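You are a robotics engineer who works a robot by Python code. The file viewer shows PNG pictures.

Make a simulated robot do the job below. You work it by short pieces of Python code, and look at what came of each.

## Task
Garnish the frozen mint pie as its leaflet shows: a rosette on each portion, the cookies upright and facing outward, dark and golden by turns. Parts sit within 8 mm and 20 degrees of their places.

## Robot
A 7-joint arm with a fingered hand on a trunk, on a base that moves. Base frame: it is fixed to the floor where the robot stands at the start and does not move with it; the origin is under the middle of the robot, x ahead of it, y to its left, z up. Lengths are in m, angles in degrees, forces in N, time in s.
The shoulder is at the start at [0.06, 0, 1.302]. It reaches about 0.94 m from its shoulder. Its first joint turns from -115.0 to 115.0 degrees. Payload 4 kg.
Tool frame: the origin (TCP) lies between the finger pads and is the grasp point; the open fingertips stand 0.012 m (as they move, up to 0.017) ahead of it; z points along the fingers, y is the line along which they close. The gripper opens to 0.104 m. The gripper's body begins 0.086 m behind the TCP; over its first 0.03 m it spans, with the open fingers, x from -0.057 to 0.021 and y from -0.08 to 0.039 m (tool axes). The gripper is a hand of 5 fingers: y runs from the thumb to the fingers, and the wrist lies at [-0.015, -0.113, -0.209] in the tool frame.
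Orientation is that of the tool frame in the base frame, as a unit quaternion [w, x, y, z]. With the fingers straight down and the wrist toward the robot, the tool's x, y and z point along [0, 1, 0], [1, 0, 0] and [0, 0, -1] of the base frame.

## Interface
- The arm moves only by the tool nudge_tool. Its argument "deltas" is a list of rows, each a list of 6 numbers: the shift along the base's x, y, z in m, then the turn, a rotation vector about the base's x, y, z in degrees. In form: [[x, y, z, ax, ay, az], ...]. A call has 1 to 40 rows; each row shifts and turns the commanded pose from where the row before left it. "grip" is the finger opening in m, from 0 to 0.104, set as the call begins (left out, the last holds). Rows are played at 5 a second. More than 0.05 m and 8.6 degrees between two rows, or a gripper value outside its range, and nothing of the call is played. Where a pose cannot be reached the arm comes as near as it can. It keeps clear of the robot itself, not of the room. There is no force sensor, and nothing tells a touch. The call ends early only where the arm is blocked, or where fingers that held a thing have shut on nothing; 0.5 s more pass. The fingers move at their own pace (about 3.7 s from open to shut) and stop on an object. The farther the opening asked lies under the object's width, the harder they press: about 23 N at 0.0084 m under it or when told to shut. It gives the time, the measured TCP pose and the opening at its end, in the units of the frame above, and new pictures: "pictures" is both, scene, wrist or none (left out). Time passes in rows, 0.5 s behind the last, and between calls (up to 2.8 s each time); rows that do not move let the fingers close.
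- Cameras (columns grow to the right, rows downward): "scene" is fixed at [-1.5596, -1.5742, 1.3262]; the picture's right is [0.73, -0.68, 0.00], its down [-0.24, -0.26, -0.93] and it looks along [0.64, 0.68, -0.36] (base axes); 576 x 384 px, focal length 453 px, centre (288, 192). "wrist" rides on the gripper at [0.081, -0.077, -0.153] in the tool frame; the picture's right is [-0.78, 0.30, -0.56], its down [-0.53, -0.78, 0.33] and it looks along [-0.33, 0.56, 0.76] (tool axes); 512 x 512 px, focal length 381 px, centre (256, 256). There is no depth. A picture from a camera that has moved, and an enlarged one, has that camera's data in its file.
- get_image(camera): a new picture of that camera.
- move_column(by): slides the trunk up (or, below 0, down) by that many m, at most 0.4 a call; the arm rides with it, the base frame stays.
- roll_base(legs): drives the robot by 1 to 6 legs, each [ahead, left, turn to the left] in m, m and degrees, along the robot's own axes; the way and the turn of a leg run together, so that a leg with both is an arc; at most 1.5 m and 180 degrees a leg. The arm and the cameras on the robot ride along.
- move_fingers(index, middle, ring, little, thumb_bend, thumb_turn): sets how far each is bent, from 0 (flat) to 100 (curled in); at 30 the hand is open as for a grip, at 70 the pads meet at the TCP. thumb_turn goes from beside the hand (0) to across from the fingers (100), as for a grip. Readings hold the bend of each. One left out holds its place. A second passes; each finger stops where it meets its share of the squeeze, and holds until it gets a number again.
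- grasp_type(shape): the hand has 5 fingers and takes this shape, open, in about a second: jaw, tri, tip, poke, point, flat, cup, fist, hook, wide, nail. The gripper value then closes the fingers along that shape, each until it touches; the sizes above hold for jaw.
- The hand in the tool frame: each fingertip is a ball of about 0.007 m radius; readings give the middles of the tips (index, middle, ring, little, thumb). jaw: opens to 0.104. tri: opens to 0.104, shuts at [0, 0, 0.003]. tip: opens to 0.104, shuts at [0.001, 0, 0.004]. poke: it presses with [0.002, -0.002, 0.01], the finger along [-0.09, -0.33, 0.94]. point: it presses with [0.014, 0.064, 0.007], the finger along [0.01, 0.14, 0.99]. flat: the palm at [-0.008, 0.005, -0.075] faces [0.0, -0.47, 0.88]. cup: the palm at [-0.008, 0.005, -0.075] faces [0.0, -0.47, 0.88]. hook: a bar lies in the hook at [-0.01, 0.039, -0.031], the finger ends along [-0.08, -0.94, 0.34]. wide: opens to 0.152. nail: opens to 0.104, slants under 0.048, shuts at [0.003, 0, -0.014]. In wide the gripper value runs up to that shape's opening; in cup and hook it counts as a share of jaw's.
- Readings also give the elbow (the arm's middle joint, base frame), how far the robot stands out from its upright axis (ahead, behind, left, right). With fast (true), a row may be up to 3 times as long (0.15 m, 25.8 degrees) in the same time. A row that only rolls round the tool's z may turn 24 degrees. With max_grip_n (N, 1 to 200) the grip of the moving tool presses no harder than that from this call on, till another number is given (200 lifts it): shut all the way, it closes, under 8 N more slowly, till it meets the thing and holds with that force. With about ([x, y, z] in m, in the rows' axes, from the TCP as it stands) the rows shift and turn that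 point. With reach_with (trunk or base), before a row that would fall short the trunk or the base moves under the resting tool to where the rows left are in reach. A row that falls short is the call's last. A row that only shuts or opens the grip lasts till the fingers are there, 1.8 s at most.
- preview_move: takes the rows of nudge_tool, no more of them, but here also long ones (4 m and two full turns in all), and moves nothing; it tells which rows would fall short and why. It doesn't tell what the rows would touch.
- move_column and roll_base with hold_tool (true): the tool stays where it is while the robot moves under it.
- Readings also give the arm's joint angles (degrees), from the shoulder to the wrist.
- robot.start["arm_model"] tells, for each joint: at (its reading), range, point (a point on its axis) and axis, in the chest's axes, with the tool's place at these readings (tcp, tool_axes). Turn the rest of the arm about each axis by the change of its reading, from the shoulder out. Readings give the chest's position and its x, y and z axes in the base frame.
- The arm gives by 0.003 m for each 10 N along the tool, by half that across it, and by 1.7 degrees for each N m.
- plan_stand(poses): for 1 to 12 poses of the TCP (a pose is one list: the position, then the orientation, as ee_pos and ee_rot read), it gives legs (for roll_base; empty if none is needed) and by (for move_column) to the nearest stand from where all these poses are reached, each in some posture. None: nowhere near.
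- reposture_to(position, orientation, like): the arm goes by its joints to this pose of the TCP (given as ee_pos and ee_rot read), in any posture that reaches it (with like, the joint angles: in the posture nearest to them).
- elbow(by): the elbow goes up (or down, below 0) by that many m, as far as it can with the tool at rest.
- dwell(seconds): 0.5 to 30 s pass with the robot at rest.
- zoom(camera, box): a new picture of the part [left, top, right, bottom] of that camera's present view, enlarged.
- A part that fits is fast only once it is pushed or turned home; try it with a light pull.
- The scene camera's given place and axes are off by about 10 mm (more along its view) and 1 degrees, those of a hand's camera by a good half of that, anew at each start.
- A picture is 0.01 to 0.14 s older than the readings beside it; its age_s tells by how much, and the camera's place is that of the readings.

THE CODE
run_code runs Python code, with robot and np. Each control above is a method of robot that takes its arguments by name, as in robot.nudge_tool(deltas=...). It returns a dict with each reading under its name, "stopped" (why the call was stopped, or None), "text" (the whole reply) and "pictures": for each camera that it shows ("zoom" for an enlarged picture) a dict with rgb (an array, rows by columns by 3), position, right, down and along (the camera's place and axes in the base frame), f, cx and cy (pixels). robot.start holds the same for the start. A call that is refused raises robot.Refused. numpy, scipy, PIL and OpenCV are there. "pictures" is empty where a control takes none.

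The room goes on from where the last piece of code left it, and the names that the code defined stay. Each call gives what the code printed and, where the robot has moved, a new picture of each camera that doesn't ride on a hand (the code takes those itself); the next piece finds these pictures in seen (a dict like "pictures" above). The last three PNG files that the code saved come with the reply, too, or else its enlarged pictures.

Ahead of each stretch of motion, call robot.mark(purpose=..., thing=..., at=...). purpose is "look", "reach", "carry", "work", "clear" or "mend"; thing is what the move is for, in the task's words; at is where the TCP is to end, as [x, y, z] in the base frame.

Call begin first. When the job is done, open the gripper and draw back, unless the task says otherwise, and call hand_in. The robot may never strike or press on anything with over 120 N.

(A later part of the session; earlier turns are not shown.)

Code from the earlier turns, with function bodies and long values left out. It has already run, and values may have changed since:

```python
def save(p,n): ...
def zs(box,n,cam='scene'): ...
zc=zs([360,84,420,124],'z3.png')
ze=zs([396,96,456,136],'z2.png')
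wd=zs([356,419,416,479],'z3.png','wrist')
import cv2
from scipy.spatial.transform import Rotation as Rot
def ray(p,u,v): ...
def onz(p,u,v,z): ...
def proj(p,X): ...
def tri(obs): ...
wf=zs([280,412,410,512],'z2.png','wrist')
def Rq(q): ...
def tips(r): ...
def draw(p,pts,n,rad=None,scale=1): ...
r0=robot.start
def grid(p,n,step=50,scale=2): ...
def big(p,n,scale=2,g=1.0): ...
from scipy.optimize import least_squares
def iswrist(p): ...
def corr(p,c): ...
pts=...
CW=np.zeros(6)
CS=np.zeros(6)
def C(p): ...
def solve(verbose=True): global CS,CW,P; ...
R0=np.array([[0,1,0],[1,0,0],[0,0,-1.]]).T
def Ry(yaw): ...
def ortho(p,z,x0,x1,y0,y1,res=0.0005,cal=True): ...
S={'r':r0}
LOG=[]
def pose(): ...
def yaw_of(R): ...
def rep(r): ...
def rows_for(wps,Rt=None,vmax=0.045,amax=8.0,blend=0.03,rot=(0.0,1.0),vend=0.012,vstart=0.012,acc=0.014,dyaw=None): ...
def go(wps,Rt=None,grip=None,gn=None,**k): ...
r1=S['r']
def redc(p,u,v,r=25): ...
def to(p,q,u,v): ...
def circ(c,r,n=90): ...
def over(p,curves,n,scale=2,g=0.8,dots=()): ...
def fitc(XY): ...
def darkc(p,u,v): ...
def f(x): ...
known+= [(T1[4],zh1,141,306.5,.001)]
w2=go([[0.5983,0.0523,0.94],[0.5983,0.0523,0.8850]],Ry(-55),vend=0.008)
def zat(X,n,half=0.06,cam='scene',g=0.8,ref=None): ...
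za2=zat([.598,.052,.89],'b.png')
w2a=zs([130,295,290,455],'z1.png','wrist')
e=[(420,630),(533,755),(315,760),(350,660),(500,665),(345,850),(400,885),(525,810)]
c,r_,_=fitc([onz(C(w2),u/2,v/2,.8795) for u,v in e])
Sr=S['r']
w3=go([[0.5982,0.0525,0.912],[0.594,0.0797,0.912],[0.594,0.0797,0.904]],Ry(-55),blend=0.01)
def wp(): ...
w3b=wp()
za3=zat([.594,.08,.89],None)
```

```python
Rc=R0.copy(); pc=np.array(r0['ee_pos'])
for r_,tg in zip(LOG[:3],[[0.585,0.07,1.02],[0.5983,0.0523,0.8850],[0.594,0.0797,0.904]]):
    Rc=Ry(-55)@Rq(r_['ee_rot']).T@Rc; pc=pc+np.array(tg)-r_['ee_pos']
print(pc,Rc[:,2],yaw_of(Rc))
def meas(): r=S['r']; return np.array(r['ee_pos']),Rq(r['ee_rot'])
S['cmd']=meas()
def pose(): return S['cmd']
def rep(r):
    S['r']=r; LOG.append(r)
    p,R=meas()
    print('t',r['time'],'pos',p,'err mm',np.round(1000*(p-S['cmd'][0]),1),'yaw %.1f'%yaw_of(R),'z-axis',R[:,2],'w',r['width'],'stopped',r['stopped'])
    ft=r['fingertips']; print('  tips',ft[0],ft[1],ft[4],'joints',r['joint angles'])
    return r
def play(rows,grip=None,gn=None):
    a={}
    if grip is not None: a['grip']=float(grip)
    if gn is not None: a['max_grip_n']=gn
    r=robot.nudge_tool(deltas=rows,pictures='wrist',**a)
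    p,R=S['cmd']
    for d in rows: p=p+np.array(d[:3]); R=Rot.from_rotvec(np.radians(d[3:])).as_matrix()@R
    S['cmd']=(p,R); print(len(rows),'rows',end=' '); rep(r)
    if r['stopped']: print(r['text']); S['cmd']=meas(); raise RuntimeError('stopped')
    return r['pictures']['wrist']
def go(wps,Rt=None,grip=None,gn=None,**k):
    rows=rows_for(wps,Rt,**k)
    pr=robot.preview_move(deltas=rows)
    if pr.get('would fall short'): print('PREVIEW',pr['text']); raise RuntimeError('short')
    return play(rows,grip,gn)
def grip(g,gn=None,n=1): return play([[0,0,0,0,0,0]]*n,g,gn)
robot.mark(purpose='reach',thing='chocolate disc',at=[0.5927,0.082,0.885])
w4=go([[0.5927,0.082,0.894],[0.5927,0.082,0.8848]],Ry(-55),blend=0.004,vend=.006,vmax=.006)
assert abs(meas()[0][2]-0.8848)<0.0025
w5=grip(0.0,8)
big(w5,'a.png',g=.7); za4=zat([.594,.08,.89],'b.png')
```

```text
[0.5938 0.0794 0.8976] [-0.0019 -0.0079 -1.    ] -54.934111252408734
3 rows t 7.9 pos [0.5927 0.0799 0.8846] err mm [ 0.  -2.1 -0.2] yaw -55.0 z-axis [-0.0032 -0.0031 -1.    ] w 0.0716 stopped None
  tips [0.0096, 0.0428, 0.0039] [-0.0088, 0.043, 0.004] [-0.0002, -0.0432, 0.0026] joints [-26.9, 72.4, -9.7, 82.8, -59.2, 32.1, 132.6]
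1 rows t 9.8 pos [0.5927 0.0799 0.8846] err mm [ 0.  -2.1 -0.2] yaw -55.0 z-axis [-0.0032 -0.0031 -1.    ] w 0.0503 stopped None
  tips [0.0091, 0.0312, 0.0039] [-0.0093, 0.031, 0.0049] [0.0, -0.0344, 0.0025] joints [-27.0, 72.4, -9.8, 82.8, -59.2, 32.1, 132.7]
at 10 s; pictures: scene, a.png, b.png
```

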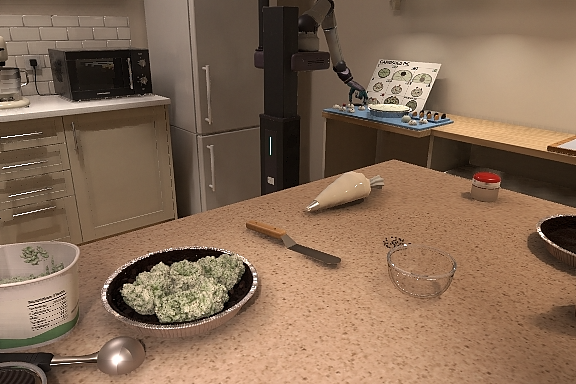

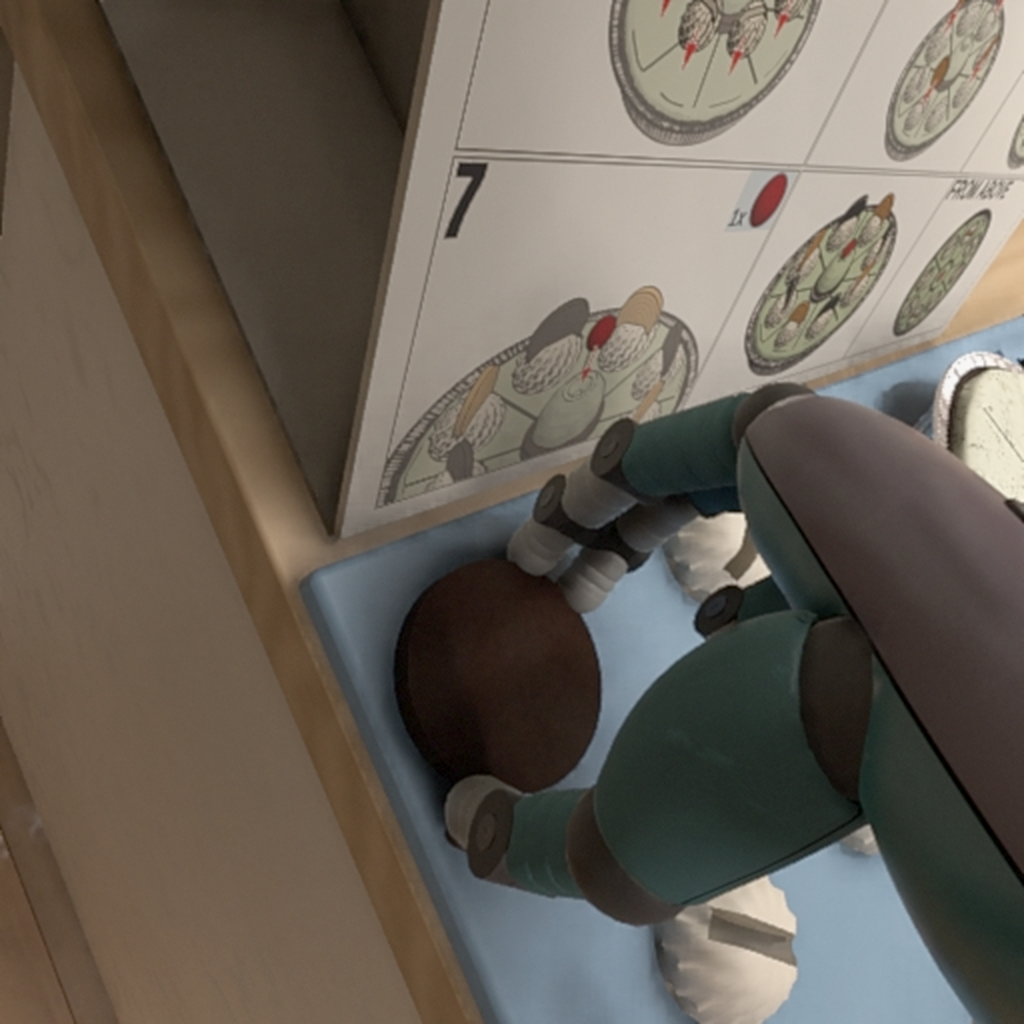

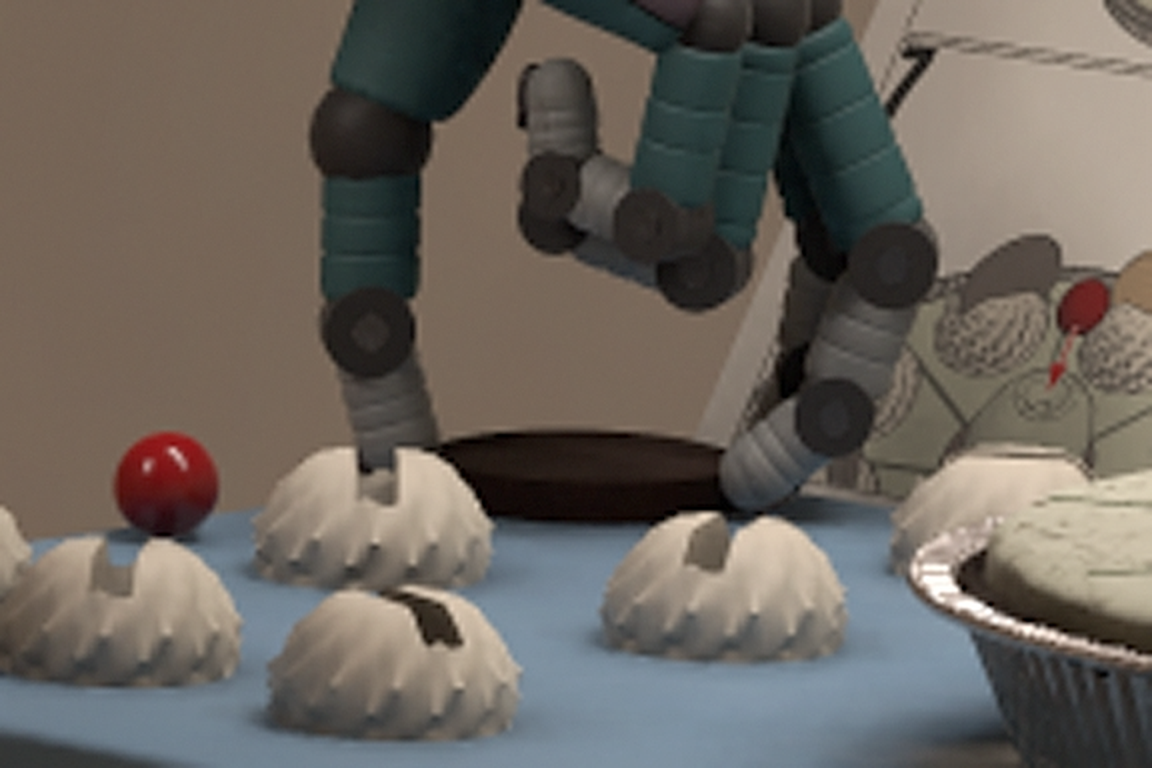

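```python
S['cmd']=(S['cmd'][0]+[0,-.001,-.0005],Ry(-55)@Rq(LOG[3]['ee_rot']).T@Rc)
robot.mark(purpose='carry',thing='chocolate disc',at=[0.49,-0.21,0.927])
w6=go([[0.5925,0.080,0.925]],Ry(-55),vstart=.005,acc=.006,vend=.02)
big(w6,'a.png',g=.7); za4=zat([.594,.08,.92],'b.png')
zp=zs([365,96,413,128],'c.png'); big(zp,'c.png')
```

```text
4 rows t 11.2 pos [0.5906 0.0798 0.9259] err mm [-1.9 -0.2  0.9] yaw -55.0 z-axis [-0.0032 -0.0031 -1.    ] w 0.0501 stopped None
  tips [0.0091, 0.0312, 0.0039] [-0.0093, 0.031, 0.0049] [0.0, -0.0344, 0.0025] joints [-25.9, 66.3, -8.4, 86.6, -59.1, 33.8, 130.1]
at 11 s; pictures: scene, a.png, b.png, c.png
```

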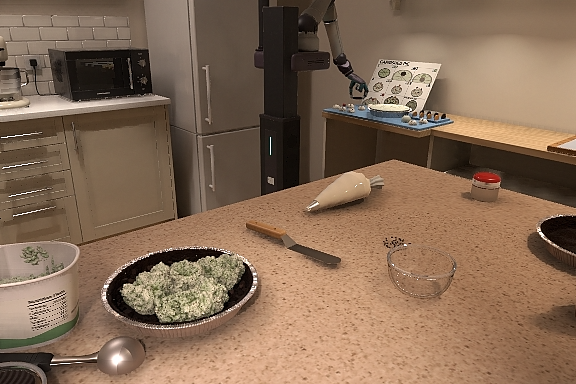

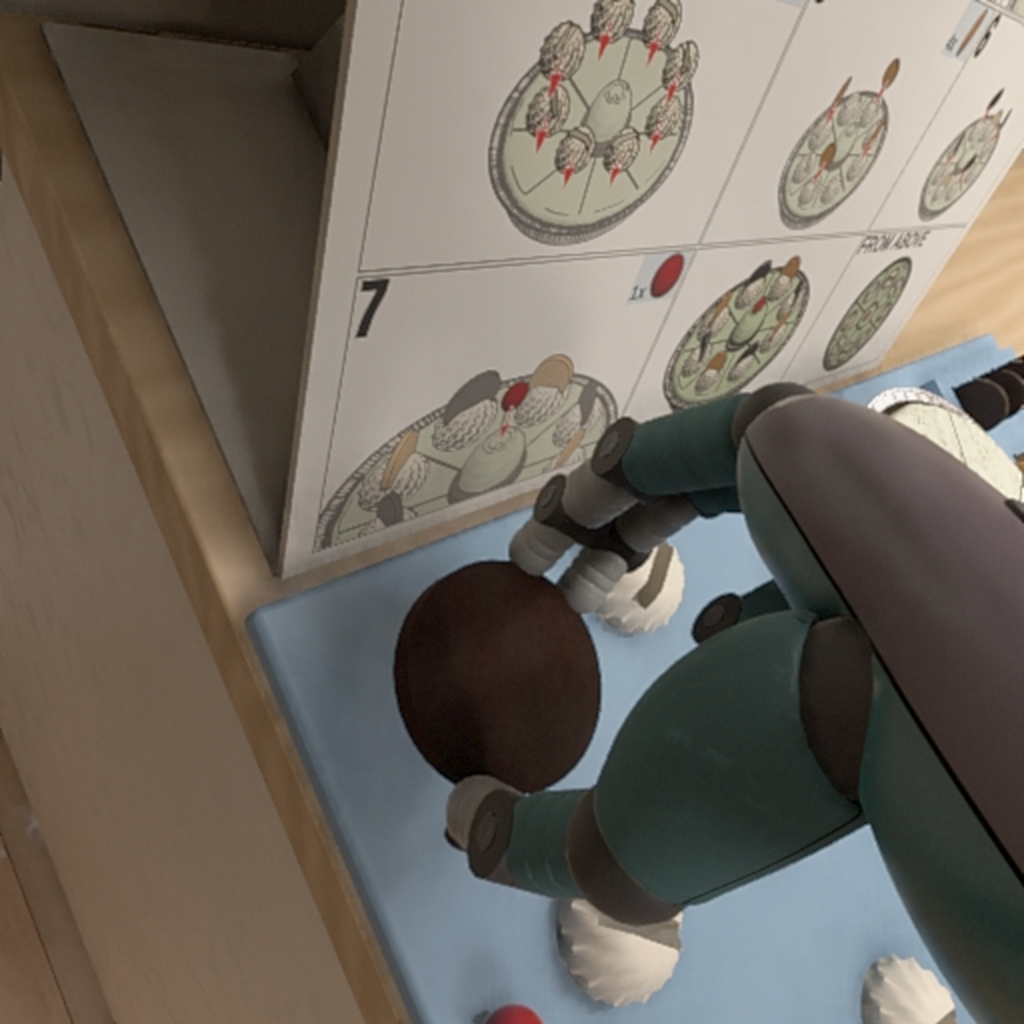

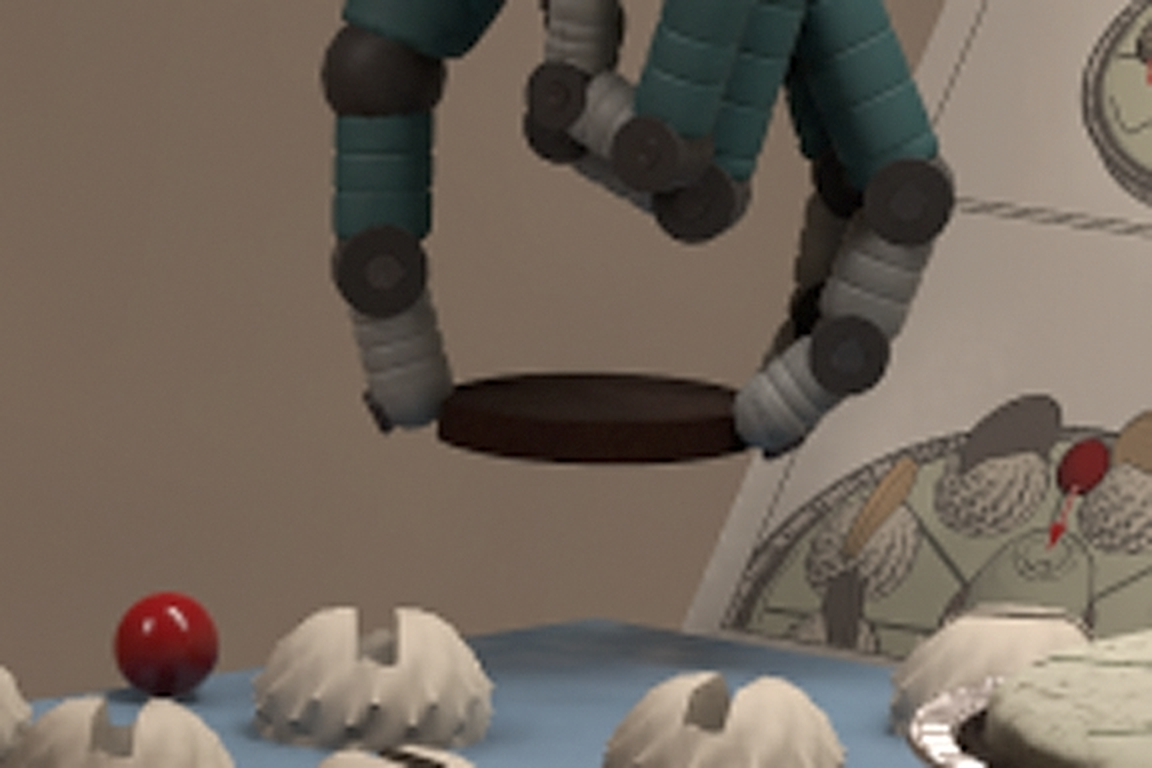

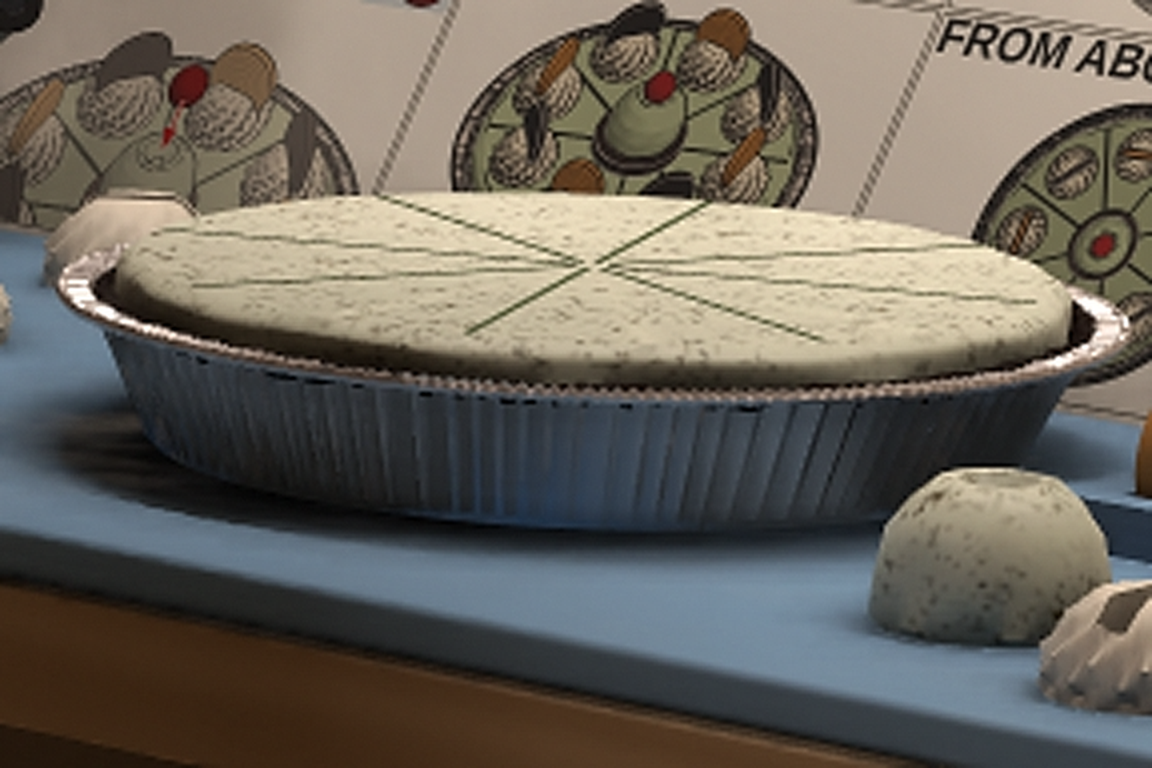

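```python
p_,R_=meas()
CAMT={k:R_.T@(np.array(w6[k])-(p_ if k=='position' else 0)) for k in ('position','right','down','along')}
def simcam(p,R):
    q={k:R@CAMT[k]+(np.array(p) if k=='position' else 0) for k in CAMT}; q.update(f=381.3,cx=256,cy=256); return C(q)
pc0=onz(C(zp),296,132.5,0.9145); print(pc0)
for tp in ([.46,-.2,1.02],[.46,-.22,1.02],[.45,-.21,1.0]):
    for y in (-30,-15,0): print(tp,y,proj(simcam(tp,Ry(y)),pc0)*2)
w7=go([[0.56,0.03,1.0],[0.465,-0.21,1.025]],Ry(-20),blend=0.06,vmax=.04,acc=.01)
big(w7,'a.png')
```

```text
[ 0.4783 -0.2198  0.9145]
[0.46, -0.2, 1.02] -30 [405.8339 668.0257]
[0.46, -0.2, 1.02] -15 [417.061  683.1009]
[0.46, -0.2, 1.02] 0 [424.596  700.7536]
[0.46, -0.22, 1.02] -30 [355.1296 670.3919]
[0.46, -0.22, 1.02] -15 [367.6254 671.3878]
[0.46, -0.22, 1.02] 0 [379.3756 675.7627]
[0.45, -0.21, 1.0] -30 [403.034  629.9781]
[0.45, -0.21, 1.0] -15 [421.8916 639.5374]
[0.45, -0.21, 1.0] 0 [438.0161 653.752 ]
13 rows t 15.5 pos [ 0.4645 -0.2087  1.0249] err mm [-0.5  1.3 -0.1] yaw -20.0 z-axis [-0.0016 -0.0011 -1.    ] w 0.0501 stopped None
  tips [0.0091, 0.0312, 0.0039] [-0.0093, 0.031, 0.0049] [0.0, -0.0344, 0.0025] joints [54.6, 44.8, 25.6, 119.7, -163.0, 17.8, 140.6]
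at 15 s; pictures: scene, a.png
```

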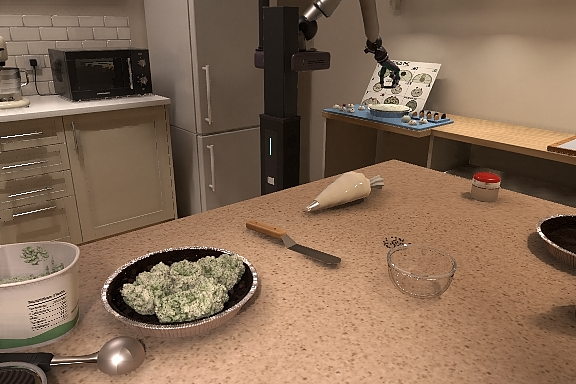

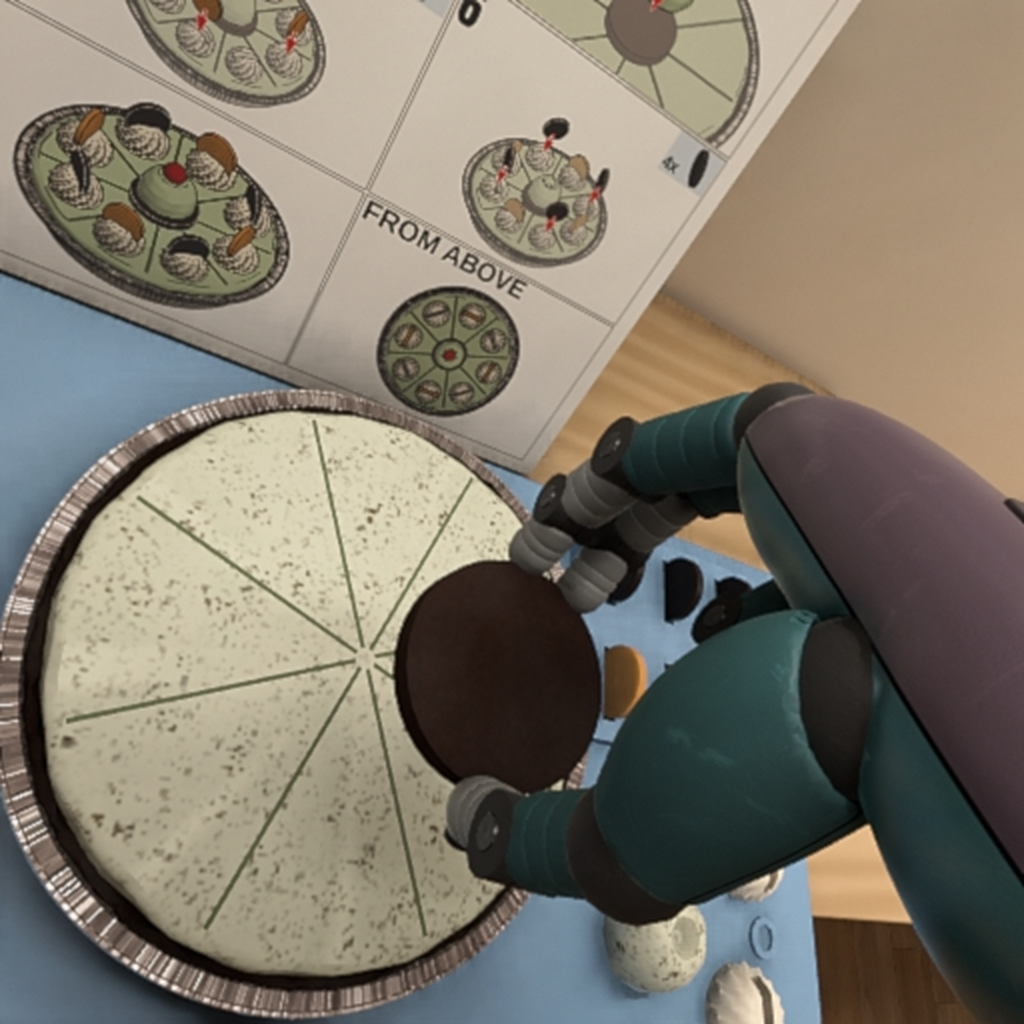

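```python
r7=S['r']; print(r7['text'])
w7a=zs([180,131,270,221],'z1.png','wrist'); big(w7a,'z1.png',2,0.8)
w7b=zs([0,190,310,500],'z2.png','wrist'); big(w7b,'z2.png',2,1)
w7c=zs([290,400,402,512],'z3.png','wrist'); big(w7c,'z3.png',2,1)
w7d=zs([130,70,320,260],'tmp.bmp','wrist')
w7e=zs([0,30,150,180],'tmp.bmp','wrist')
w7f=zs([280,265,400,385],'tmp.bmp','wrist')
```

```text
time: 15.5
ee_pos: [0.4645, -0.2087, 1.0249]
ee_rot: [0.0, 0.819, 0.573, -0.001]
width: 0.0501
shape: tri
bend: [50.0, 52.0, 100.0, 100.0, 50.0, 100.0]
fingertips: [[0.0091, 0.0312, 0.0039], [-0.0093, 0.031, 0.0049], [-0.0253, -0.0057, -0.0651], [-0.0367, -0.0053, -0.0714], [0.0, -0.0344, 0.0025]]
joint angles: [54.6, 44.8, 25.6, 119.7, -163.0, 17.8, 140.6]
elbow: [0.204, -0.199, 1.5492]
joints allow a turn about the tool's z of: [220.0, -330.0]
trunk travel left (down, up): [-0.882, 0.108]
robot x, y, heading: [-0.0009, -0.0016, -0.0]
stands out: [0.526, 0.276, 0.276, 0.277]
chest position: [0.0019, -0.0005, 1.3024]
chest axes: [[1.0, 0.0, -0.0011], [0.0, 1.0, 0.0004], [0.0011, -0.0004, 1.0]]
at 15 s; pictures: z1.png, z2.png, z3.png
```

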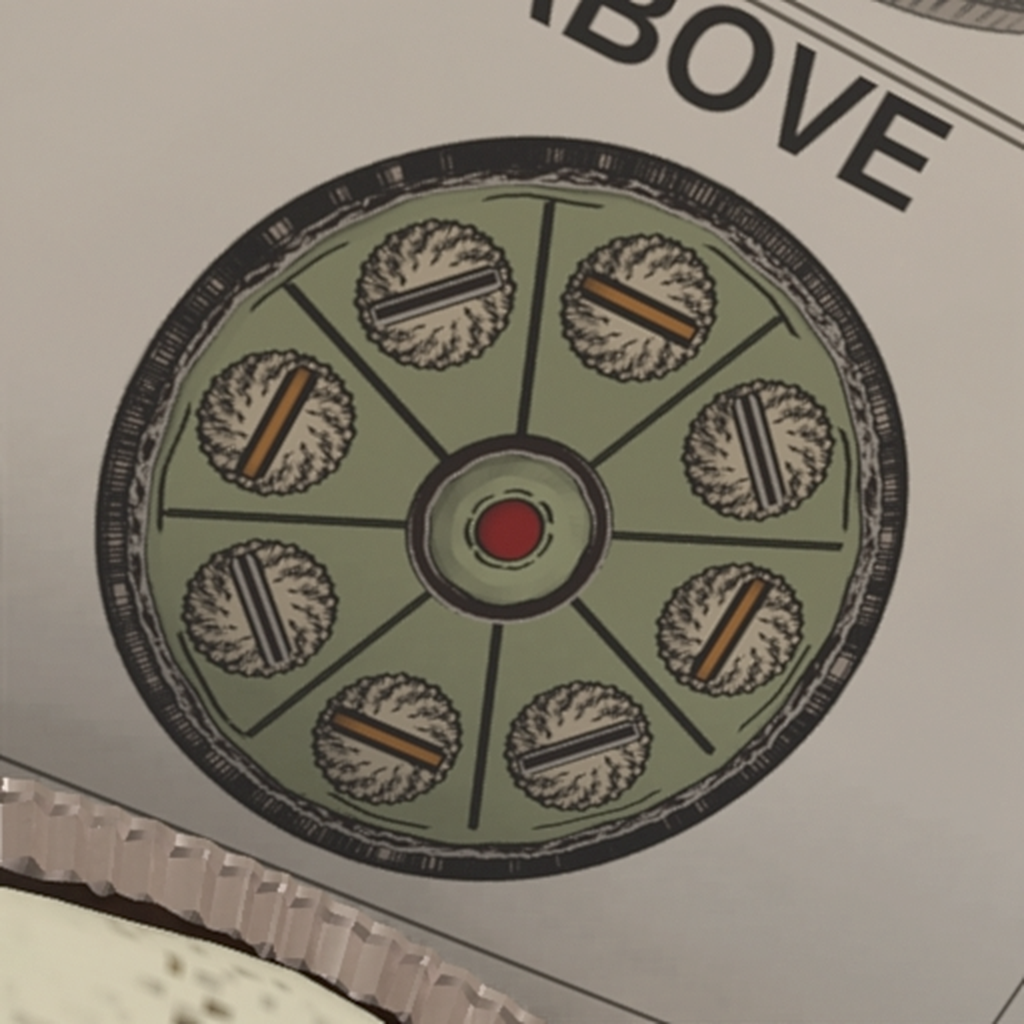

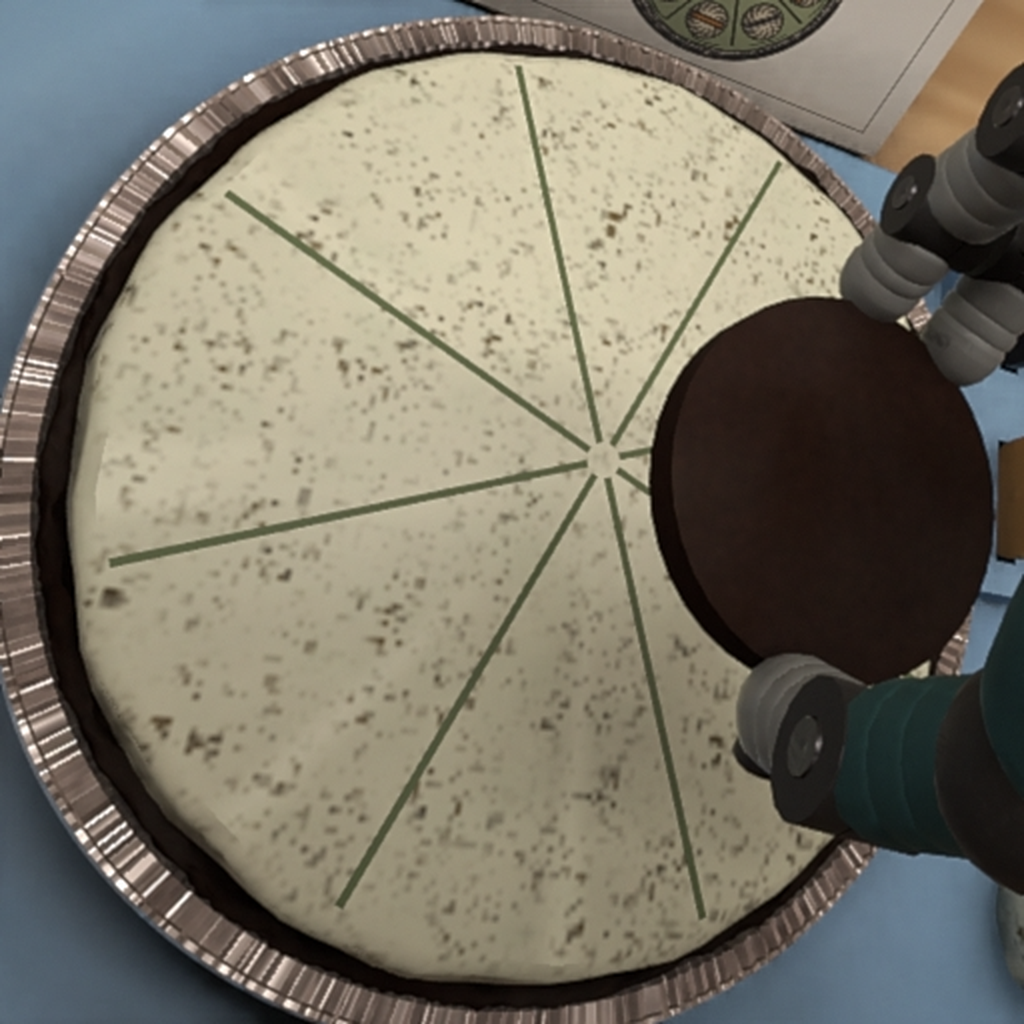

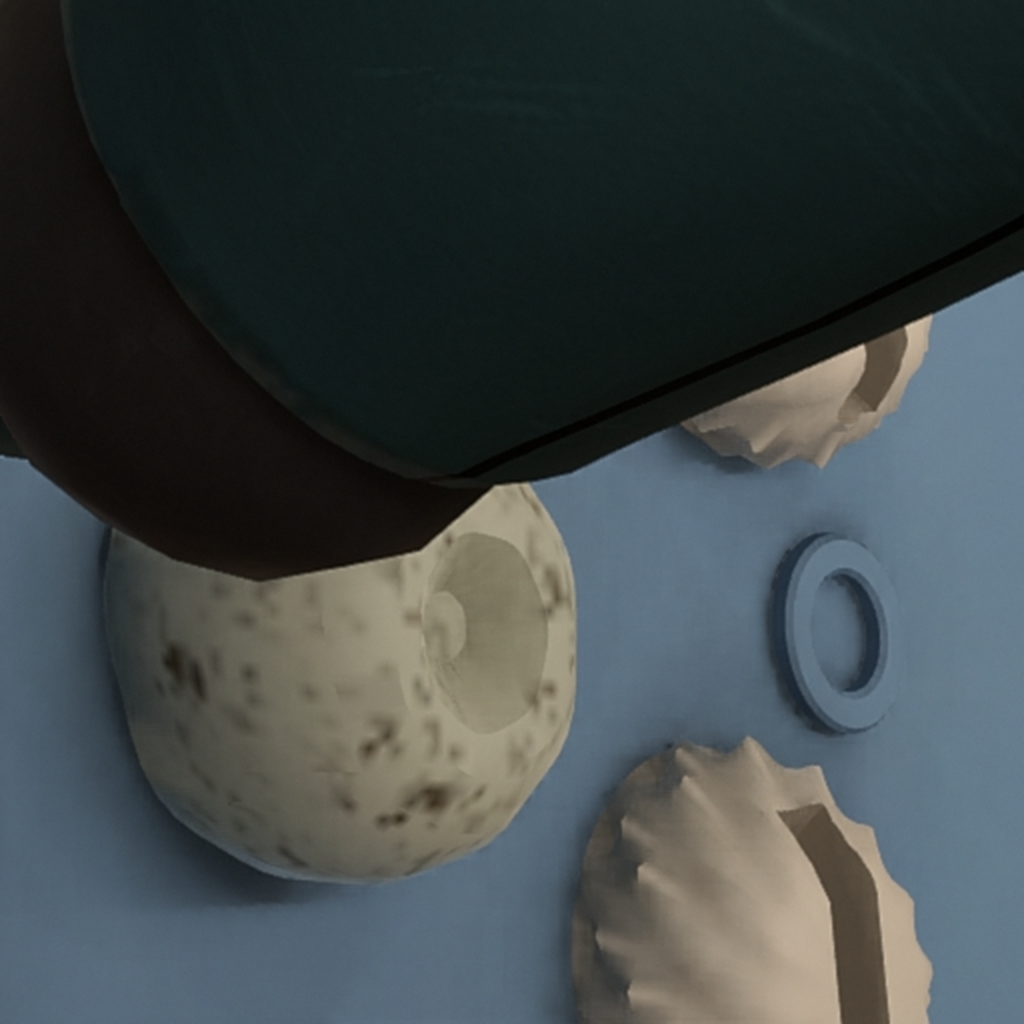

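```python
def h2(p,u,v): return (p,u/2,v/2)
pts['pie']=[h2(w7b,603,460),h2(zp,592,265)]
for n,a,b in [('L333',(779,163),(978,245)),('L18',(519,66),(712,201)),('L63',(227,193),(378,197)),('L108',(110,564),(160,230)),('L153',(340,906),(192,286)),('L198',(702,918),(466,334))]:
    pts[n]=[h2(w7b,*a),h2(zp,*b)]
pts['L18'].append((wf,282,410))
pts['above']=[redc(wd,263,261),(zc,489,213),redc(w7a,255,265)]
pts['ic7']+= [h2(w3b,733.5,232),h2(w5,768.5,200),h2(w6,667,275)]
pts['ch7']+= [h2(w3b,571,360),h2(w5,601.5,332),h2(w6,516,396)]
pts['BL']+= [h2(w3b,318,558),h2(w5,339,538),h2(w6,282,579)]
pts['scooptop']=[h2(w7c,487,632),h2(zp,1000,478)]
pts['ring']=[h2(w7c,845,633),(ze,238.5,271)]
def solve(verbose=True):
    global CW,CS,P,NU
    names=list(pts)
    key=lambda p:tuple(np.round(p['position'],5))
    ks=sorted({key(p) for n in names for p,u,v in pts[n] if iswrist(p)})
    x0=np.concatenate([CW,CS]+[tri([(C(p),u,v) for p,u,v in pts[n]])[0] for n in names]+[np.zeros(6*len(ks))])
    o=12+3*len(names)
    def e(q,X,u,v): return (proj(q,X)-[u,v])/q['f']*((X-q['position'])@q['along'])
    def f(x):
        cw,cs=x[:6],x[6:12]; nu=x[o:].reshape(-1,6)
        r=[cw[:3]/.004,cw[3:]/np.radians(.5),cs[:3]/.012,cs[3:]/np.radians(1),nu[:,:3].ravel()/.0006,nu[:,3:].ravel()/np.radians(.08)]
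        cache={}
        def g(p):
            if id(p) not in cache: cache[id(p)]=corr(p,cw+nu[ks.index(key(p))] if iswrist(p) else cs)
            return cache[id(p)]
        for X,p,u,v,s in known: r.append(e(corr(p,cw if iswrist(p) else cs),X,u,v)/s)
        for i,n in enumerate(names):
            for p,u,v in pts[n]: r.append(e(g(p),x[12+3*i:15+3*i],u,v)/.0005)
        return np.concatenate(r)
    s=least_squares(f,x0,x_scale=.001,loss='soft_l1',max_nfev=30)
    CW,CS=s.x[:6],s.x[6:12]; P={n:s.x[12+3*i:15+3*i] for i,n in enumerate(names)}; NU=s.x[o:].reshape(-1,6)
    if verbose:
        print('CW',CW[:3],np.degrees(CW[3:]),'CS',CS[:3],np.degrees(CS[3:])); print(NU*1000)
        for n in names: print(n,P[n],[round(1000*np.linalg.norm(e(C(p),P[n],u,v)),1).item() for p,u,v in pts[n]])
        print('known',[round(1000*np.linalg.norm(e(C(p),X,u,v)),1).item() for X,p,u,v,s_ in known])
solve()
for n in P:
    if n[0]=='L': d=P[n]-P['pie']; print(n,np.hypot(d[0],d[1]),np.degrees(np.arctan2(d[1],d[0]))%45)
# leaflet plan view: homography from the 8 line ends
ends=np.array([(550,202),(288,286),(165,513),(248,735),(473,828),(712,751),(841,547),(779,320)],float)
ang=np.radians(22.5+45*np.arange(8))
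H,_=cv2.findHomography(ends,np.c_[np.cos(ang),np.sin(ang)])
def hm(a): return cv2.perspectiveTransform(np.array(a,float)[None],H)[0]
print(np.hypot(*hm(ends).T))
ros=hm([(639,308),(436,294),(276,422),(260,608),(388,739),(579,745),(730,629),(758,450)])
print(np.hypot(*ros.T),np.degrees(np.arctan2(ros[:,1],ros[:,0])),hm([(510,529)]))
print('disc',np.hypot(*hm([(406,526),(613,532),(512,433),(505,623)]).T),'rim',np.hypot(*hm([(96,530),(908,500),(530,136),(490,881)]).T),'ros d',np.linalg.norm(np.diff(hm([(560,308),(718,308)]),axis=0)),'cherry d',np.linalg.norm(np.diff(hm([(477,529),(544,529)]),axis=0)))
```

```text
CW [-0.0033 -0.0038 -0.0016] [-0.0814 -0.1692 -0.0103] CS [0.0088 0.007  0.0103] [0.581  0.661  0.0978]
[[ 0.2047  0.2233 -0.1028 -0.5576  0.3637  0.2211]
 [-0.3697 -0.0206  0.2355  0.2077 -0.9019 -0.1111]
 [ 0.2448  0.2099  0.0734 -0.3466  0.3416 -0.0031]
 [-0.0415 -0.1224 -0.1883  0.1994 -0.0122  0.093 ]
 [ 0.6849 -0.3405 -0.0264  0.3993  0.5708 -0.031 ]
 [-0.933  -0.1392 -0.0371  0.206  -0.7009 -0.3541]]
cherry [0.5052 0.1088 0.8828] [0.8, 0.2, 0.6]
disc [0.597  0.0528 0.8806] [0.3, 0.6]
TL [0.7926 0.0888 1.125 ] [0.9, 0.2]
ic7 [ 0.6756 -0.0351  0.9386] [0.9, 0.2, 0.6, 1.5, 1.0, 0.4]
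above [ 0.6415 -0.2454  0.904 ] [1.2, 0.1, 0.7]
ch7 [0.6611 0.0229 0.9072] [0.9, 0.2, 0.5, 1.2, 1.1, 0.4]
ic4 [ 0.7196 -0.0381  1.0145] [0.8, 0.0, 0.6]
BL [0.6424 0.0996 0.8637] [0.7, 0.4, 1.1, 1.1, 0.3]
pie [ 0.4876 -0.2129  0.9129] [0.5, 0.2]
L333 [ 0.5743 -0.2552  0.9127] [0.5, 0.1]
L18 [ 0.5794 -0.1818  0.9128] [0.6, 0.4, 0.9]
L63 [ 0.5302 -0.1259  0.9126] [0.5, 0.1]
L108 [ 0.4556 -0.121   0.913 ] [0.5, 0.4]
L153 [ 0.4004 -0.1703  0.9131] [0.5, 0.2]
L198 [ 0.3959 -0.2444  0.9128] [0.5, 0.1]
scooptop [ 0.3889 -0.3804  0.902 ] [0.7, 0.0]
ring [ 0.3832 -0.4648  0.8747] [0.7, 0.0]
known [0.5, 0.3, 0.3, 1.0, 0.7, 0.9, 0.2, 0.3, 0.2, 0.2, 0.6]
L333 0.09649036108957955 19.011503380341903
L18 0.09692692182059855 18.704770515225256
L63 0.09687613976302209 18.896191731123125
L108 0.09724626696537839 19.167386687407202
L153 0.09698296903388418 18.93693742838647
L198 0.09695311501972494 18.94324635747421
[1.0047 0.9988 0.9985 1.0012 1.0003 0.9985 1.0032 0.9948]
[0.7681 0.7694 0.7665 0.7623 0.7615 0.759  0.7602 0.7629] [   0.1911   44.7514   89.6314  134.7068 -179.9554 -134.8882  -89.7641  -44.6216] [[0.0032 0.0018]]
disc [0.3056 0.3061 0.307  0.302 ] rim [1.191  1.1949 1.192  1.188 ] ros d 0.45685960313311874 cherry d 0.19752163972262135
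at 15 s; pictures: none, as the robot has not moved
```

```python
PC=np.array([0.4876,-0.2129]); ZP=0.9126; RR=0.0737; A0=-3.55
p_,R_=meas()
e=[(672,470),(700,365),(760,310),(830,297),(960,400),(993,520),(975,600),(930,660),(700,590),(740,645)]
c,r_,sd=fitc([onz(C(w7b),u/2,v/2,p_[2]-0.0048) for u,v in e]); off=R_.T@(np.r_[c,p_[2]-.0048]-p_); print(off,r_,sd)
tgt=np.r_[PC,ZP+0.0072]-Ry(-20)@off; print(tgt)
robot.mark(purpose='carry',thing='chocolate disc',at=tgt.tolist())
w8=go([tgt+[0,0,.05],tgt+[0,0,.010]],Ry(-20),vend=.008)
def lines(z=None): return [np.array([[*PC,ZP],[PC[0]+.097*np.cos(np.radians(a)),PC[1]+.097*np.sin(np.radians(a)),ZP]]) for a in 18.95+45*np.arange(8)]
over(w8,lines()+[circ([*PC,ZP+.0172],.0287)],'a.png'); zat([*PC,.93],'b.png');
```

```text
[ 0.002  -0.0016  0.0048] 0.02880622869767796 0.0002856946658371185
[ 0.4885 -0.2153  0.9246]
6 rows t 17.1 pos [ 0.4874 -0.2168  0.9353] err mm [-1.1 -1.5  0.7] yaw -20.0 z-axis [-0.0033 -0.0023 -1.    ] w 0.0501 stopped None
  tips [0.0091, 0.0312, 0.0039] [-0.0093, 0.031, 0.0049] [0.0, -0.0344, 0.0025] joints [61.5, 66.6, 34.4, 110.3, -156.4, 28.1, 120.1]
at 17 s; pictures: scene, a.png, b.png
```

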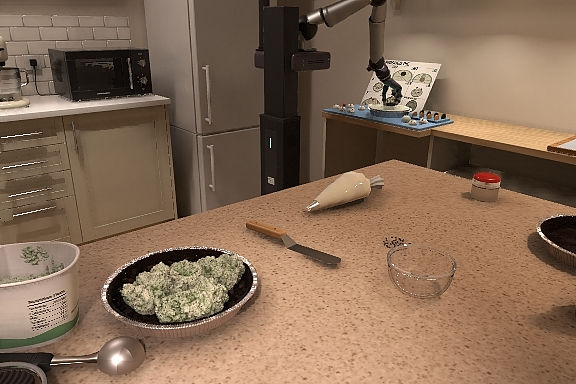

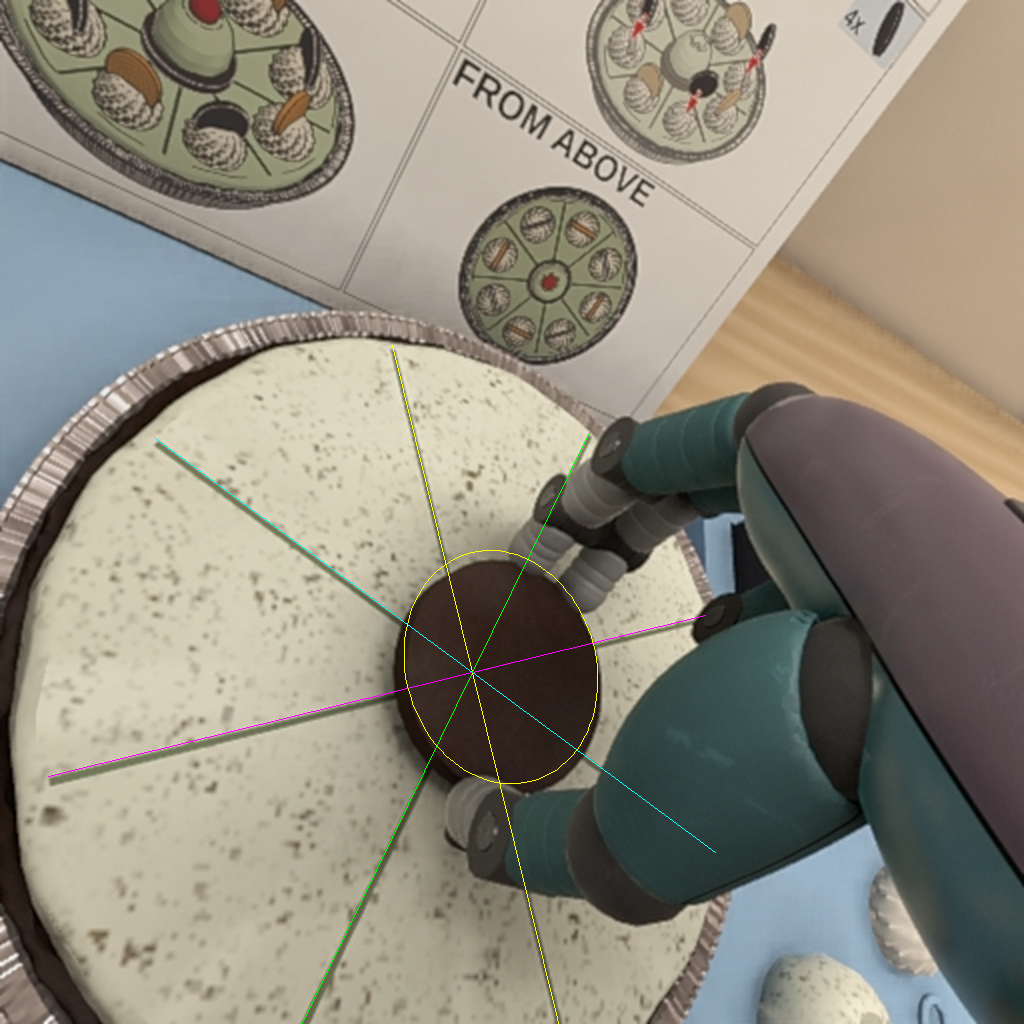

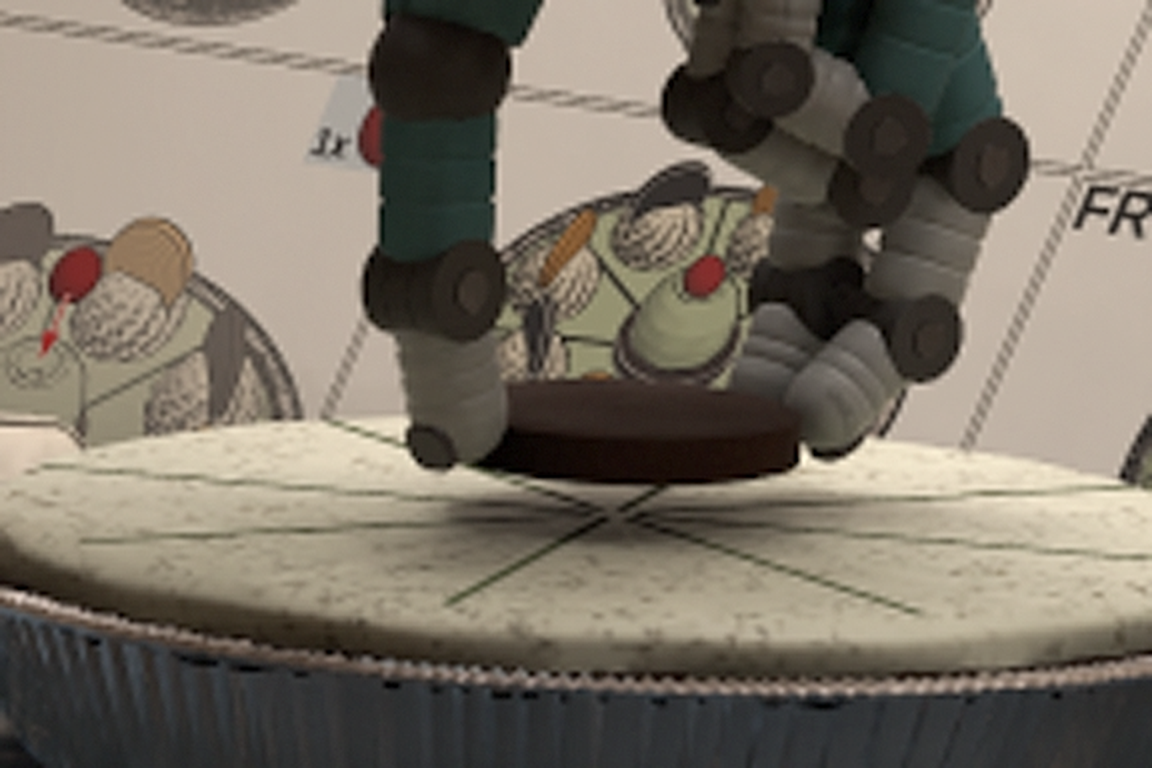

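```python
w8a=zs([370,412,470,512],'tmp.bmp','wrist')
go([tgt+[.0008,.0008,0]],Ry(-20),vend=.005,vmax=.006)
robot.mark(purpose='clear',thing='chocolate disc',at=(tgt+[0,0,.04]).tolist())
w9=grip(0.070)
SCO=P['scooptop'][:2].copy()
robot.mark(purpose='reach',thing='mint scoop',at=[*SCO,0.887])
w10=go([tgt+[0,0,.05],[*SCO,0.975],[*SCO,0.925]],Ry(-20),blend=.04)
big(w10,'a.png'); zat([*PC,.93],'b.png',half=.08); za5=zat([*SCO,.90],'c.png')
```

```text
2 rows t 17.9 pos [ 0.4876 -0.2151  0.9256] err mm [-1.7 -0.6  1. ] yaw -20.0 z-axis [-0.0033 -0.0023 -1.    ] w 0.0501 stopped None
  tips [0.0091, 0.0312, 0.0039] [-0.0093, 0.031, 0.0049] [0.0, -0.0344, 0.0025] joints [63.2, 69.6, 36.5, 109.4, -155.2, 29.7, 116.1]
1 rows t 19.4 pos [ 0.4878 -0.2148  0.9252] err mm [-1.5 -0.3  0.6] yaw -20.0 z-axis [-0.0005 -0.0028 -1.    ] w 0.0721 stopped None
  tips [0.0094, 0.0416, 0.0037] [-0.008, 0.0442, 0.0038] [-0.0003, -0.0432, 0.0029] joints [63.2, 69.7, 36.6, 109.4, -155.3, 29.7, 116.1]
10 rows t 22.5 pos [ 0.3872 -0.3808  0.9264] err mm [-1.7 -0.4  1.4] yaw -20.0 z-axis [-0.0005 -0.0028 -1.    ] w 0.0718 stopped None
  tips [0.0094, 0.0416, 0.0037] [-0.0089, 0.042, 0.0036] [-0.0003, -0.0432, 0.0029] joints [91.8, 73.4, 41.1, 100.6, -141.6, 10.1, 76.6]
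at 23 s; pictures: scene, a.png, b.png, c.png
```

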